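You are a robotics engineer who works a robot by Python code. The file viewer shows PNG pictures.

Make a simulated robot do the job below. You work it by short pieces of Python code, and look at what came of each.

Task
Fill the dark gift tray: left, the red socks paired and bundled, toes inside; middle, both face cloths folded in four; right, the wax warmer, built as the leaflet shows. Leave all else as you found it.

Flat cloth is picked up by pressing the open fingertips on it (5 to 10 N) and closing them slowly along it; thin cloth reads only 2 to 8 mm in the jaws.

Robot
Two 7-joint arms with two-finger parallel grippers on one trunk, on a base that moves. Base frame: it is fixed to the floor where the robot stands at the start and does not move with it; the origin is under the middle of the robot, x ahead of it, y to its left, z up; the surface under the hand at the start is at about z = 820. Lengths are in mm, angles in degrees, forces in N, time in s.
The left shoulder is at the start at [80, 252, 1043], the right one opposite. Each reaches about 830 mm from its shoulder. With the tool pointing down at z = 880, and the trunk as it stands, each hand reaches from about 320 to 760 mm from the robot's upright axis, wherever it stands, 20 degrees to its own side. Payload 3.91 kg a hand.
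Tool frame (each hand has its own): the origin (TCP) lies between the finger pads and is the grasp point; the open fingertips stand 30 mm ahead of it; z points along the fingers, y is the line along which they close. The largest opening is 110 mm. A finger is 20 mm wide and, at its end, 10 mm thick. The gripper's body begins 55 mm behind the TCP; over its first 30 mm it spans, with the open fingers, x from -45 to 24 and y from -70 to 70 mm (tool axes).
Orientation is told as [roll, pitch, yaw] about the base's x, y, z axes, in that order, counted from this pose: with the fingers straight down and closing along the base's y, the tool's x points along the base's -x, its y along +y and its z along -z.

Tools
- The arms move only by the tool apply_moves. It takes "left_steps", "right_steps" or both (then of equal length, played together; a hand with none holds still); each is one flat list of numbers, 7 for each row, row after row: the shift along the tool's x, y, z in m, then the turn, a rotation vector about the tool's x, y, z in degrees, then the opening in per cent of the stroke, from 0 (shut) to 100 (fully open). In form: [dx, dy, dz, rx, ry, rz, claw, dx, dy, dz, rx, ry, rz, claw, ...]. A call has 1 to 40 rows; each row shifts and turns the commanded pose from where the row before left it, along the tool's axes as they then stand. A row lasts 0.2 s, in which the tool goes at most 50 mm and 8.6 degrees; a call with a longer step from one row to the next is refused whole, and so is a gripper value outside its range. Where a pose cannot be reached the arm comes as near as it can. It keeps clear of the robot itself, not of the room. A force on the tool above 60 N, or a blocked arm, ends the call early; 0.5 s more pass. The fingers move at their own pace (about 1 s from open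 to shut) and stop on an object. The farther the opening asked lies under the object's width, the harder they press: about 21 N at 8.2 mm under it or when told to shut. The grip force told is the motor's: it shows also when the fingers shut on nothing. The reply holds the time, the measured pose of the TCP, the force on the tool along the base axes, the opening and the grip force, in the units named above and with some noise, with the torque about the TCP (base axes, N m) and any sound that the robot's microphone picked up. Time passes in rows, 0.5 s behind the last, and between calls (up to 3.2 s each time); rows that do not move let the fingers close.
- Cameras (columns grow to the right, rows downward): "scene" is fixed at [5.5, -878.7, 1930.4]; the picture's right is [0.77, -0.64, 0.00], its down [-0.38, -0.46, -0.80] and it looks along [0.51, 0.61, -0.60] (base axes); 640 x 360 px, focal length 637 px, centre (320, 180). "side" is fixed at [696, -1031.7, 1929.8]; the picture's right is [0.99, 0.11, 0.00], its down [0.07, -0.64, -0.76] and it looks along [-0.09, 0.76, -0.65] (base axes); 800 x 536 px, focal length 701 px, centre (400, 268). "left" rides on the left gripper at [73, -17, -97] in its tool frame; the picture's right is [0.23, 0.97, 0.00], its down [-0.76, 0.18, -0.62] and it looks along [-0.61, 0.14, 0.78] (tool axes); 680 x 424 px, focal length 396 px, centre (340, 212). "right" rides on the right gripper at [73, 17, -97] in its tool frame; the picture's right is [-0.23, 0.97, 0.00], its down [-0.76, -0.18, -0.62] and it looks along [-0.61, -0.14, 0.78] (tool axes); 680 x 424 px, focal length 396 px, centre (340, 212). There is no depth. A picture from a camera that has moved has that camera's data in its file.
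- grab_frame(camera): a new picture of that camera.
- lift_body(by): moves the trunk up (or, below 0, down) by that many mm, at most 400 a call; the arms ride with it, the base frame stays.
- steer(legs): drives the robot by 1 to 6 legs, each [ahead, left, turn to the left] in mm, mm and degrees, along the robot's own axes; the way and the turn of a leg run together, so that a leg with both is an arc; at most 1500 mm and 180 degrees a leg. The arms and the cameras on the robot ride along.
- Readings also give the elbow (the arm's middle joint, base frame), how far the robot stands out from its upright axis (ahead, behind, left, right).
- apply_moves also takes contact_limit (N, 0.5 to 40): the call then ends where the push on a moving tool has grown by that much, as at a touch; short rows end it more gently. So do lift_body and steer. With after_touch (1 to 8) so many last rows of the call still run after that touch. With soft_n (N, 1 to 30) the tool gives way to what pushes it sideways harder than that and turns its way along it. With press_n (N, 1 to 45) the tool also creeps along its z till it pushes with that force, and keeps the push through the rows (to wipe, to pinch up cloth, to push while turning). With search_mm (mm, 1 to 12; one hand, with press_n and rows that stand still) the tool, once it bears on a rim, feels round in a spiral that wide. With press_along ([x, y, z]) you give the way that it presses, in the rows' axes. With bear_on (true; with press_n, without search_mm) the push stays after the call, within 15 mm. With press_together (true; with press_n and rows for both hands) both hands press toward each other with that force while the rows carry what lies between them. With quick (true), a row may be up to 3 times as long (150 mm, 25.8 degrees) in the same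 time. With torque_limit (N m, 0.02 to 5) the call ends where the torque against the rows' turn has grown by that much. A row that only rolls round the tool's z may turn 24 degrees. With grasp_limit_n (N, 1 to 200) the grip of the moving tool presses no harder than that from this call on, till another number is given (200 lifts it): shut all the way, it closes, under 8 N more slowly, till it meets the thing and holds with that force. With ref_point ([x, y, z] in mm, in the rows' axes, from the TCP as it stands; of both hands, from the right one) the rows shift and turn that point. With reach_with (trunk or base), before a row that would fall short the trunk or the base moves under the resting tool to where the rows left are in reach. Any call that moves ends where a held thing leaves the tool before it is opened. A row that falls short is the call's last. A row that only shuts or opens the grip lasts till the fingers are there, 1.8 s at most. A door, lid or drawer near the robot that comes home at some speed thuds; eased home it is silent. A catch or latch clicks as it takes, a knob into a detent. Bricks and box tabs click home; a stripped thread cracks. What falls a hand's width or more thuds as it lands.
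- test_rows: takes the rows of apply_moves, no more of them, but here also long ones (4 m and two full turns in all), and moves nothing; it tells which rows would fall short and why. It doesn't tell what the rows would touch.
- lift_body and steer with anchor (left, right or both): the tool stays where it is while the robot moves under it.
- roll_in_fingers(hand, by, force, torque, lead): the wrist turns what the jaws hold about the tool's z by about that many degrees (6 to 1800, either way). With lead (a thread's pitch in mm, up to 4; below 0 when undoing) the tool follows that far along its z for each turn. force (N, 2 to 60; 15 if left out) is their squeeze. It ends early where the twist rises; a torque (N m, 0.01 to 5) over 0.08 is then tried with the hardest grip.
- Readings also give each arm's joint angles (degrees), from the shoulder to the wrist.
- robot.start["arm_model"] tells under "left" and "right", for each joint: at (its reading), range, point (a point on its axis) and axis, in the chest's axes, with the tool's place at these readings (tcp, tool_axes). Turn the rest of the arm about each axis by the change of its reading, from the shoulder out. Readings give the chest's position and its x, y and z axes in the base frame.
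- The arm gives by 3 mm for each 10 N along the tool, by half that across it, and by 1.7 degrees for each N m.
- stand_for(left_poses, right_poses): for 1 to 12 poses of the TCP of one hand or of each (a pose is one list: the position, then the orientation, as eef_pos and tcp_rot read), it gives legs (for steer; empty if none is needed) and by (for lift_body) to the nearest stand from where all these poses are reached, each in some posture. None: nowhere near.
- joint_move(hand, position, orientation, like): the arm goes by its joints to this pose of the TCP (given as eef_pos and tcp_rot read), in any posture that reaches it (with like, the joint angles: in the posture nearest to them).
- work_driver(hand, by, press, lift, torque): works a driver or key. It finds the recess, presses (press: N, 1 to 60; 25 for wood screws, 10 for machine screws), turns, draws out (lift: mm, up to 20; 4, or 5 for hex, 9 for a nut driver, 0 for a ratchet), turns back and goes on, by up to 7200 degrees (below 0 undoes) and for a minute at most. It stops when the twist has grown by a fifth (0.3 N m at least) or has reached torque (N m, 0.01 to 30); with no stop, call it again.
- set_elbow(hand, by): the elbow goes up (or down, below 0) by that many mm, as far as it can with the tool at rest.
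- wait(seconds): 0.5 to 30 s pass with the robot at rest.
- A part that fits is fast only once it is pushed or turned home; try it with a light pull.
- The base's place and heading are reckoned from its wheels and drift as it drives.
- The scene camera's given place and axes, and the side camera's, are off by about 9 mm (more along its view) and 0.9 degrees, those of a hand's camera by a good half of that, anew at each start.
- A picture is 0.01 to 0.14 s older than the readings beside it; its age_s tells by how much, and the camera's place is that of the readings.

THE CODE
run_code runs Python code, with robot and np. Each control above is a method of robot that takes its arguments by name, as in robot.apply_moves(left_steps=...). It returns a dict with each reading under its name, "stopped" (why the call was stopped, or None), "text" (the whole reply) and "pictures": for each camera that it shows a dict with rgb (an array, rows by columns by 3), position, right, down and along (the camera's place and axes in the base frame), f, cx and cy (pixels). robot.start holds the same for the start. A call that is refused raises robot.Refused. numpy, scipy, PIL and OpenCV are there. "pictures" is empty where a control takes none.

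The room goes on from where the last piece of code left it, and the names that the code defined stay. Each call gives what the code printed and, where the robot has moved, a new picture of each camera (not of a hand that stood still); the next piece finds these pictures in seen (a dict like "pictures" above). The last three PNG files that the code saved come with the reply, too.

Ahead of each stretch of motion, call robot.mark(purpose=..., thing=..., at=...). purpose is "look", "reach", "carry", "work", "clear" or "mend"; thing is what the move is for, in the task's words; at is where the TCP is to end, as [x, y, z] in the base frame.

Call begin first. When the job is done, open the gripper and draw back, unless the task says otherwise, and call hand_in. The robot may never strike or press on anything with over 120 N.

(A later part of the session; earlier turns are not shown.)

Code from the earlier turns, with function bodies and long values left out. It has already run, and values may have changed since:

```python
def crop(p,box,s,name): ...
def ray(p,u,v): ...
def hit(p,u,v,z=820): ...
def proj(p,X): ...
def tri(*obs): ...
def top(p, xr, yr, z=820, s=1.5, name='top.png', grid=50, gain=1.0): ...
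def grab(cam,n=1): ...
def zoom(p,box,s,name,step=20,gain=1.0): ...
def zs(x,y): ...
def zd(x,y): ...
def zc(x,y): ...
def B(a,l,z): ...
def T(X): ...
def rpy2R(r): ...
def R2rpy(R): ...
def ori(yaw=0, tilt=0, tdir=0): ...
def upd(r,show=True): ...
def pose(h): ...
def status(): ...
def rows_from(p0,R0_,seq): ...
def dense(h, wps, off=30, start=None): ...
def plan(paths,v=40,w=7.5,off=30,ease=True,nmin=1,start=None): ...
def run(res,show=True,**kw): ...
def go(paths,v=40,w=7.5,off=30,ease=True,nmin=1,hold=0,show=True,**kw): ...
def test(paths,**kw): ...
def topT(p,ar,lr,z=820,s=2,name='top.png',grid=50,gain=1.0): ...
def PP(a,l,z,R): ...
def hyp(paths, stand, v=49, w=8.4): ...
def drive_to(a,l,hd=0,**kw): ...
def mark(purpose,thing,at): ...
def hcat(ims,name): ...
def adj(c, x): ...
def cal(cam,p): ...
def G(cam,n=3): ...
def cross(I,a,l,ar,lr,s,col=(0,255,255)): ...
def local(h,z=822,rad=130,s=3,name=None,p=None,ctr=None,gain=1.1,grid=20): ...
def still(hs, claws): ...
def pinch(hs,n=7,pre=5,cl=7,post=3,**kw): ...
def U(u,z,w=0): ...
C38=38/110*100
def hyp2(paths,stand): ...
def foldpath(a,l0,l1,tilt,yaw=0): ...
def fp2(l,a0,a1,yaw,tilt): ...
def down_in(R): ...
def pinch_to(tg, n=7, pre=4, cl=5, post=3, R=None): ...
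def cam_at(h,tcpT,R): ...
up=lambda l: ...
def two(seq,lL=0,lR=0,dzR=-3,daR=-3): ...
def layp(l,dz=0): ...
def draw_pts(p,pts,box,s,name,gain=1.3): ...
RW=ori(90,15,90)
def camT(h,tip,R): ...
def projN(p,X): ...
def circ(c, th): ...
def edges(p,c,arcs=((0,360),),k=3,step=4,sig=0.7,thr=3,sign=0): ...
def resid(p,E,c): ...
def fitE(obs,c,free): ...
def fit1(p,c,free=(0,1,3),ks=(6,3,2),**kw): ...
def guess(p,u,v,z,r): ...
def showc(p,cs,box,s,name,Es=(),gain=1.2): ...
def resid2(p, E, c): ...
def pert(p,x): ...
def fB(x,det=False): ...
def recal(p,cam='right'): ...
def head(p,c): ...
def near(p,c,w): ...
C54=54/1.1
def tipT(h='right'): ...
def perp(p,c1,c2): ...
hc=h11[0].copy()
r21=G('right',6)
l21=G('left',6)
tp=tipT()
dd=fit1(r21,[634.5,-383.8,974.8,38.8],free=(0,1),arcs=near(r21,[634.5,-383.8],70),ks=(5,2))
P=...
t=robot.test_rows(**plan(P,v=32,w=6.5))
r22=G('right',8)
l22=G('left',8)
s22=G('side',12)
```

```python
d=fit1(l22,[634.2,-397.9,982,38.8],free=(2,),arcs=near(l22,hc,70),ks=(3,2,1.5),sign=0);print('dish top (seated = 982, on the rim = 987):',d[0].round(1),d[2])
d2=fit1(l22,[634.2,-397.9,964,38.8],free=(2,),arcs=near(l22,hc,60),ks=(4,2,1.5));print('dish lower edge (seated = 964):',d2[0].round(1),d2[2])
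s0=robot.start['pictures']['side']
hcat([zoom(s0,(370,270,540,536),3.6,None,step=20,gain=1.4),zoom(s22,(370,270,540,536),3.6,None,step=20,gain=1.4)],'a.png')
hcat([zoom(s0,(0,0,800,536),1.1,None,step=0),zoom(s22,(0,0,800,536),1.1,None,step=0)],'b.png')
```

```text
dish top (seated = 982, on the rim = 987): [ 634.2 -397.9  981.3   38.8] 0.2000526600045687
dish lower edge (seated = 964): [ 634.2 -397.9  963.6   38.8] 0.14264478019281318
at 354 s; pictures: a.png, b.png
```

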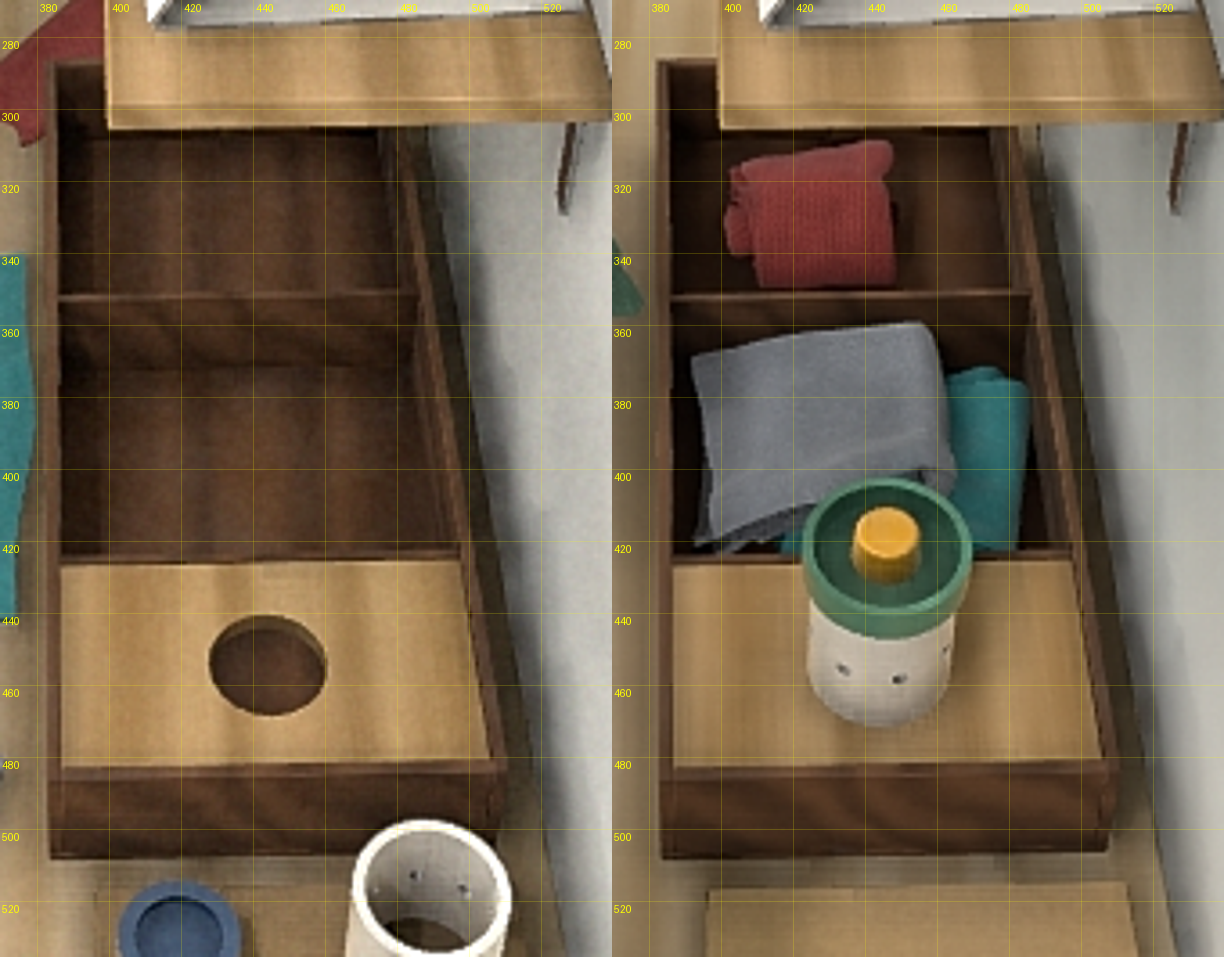

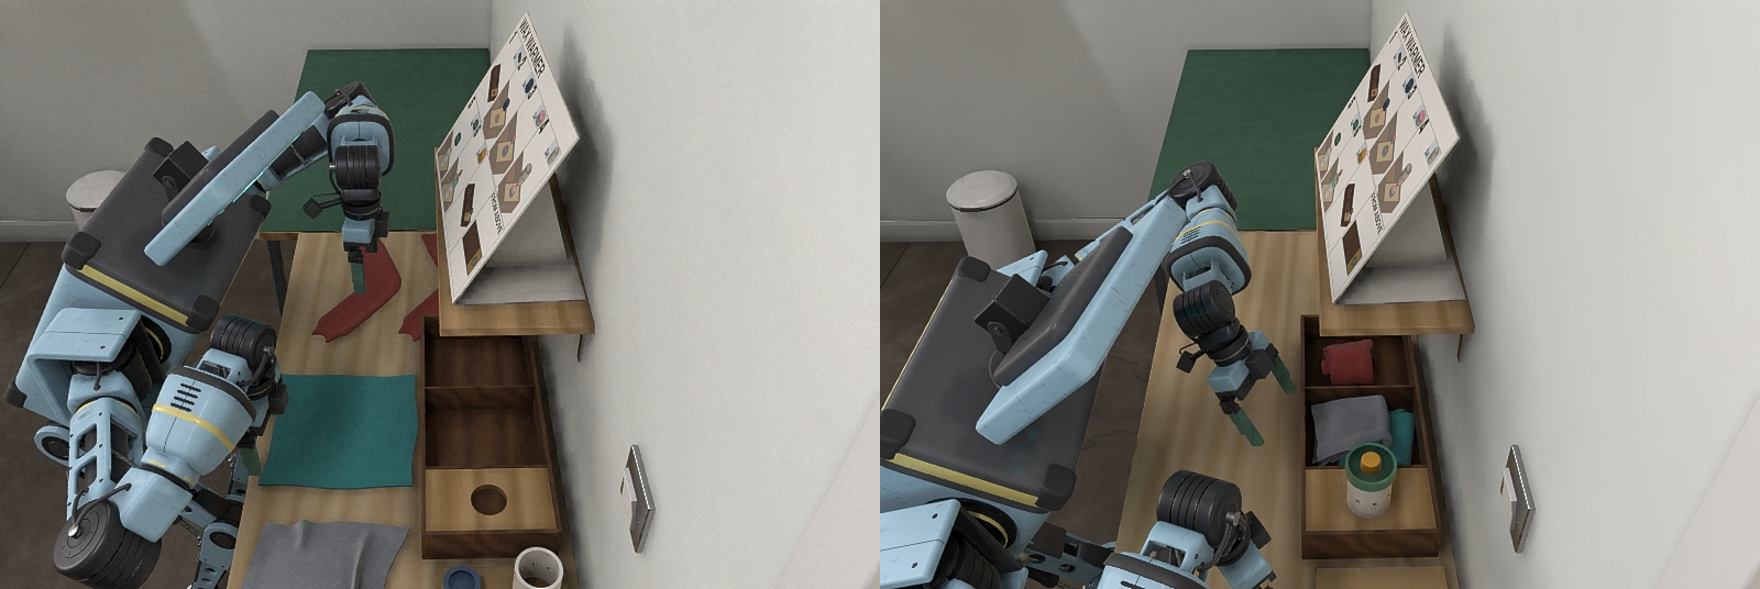

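Request:
hand_in()

```text
Handed in.
```

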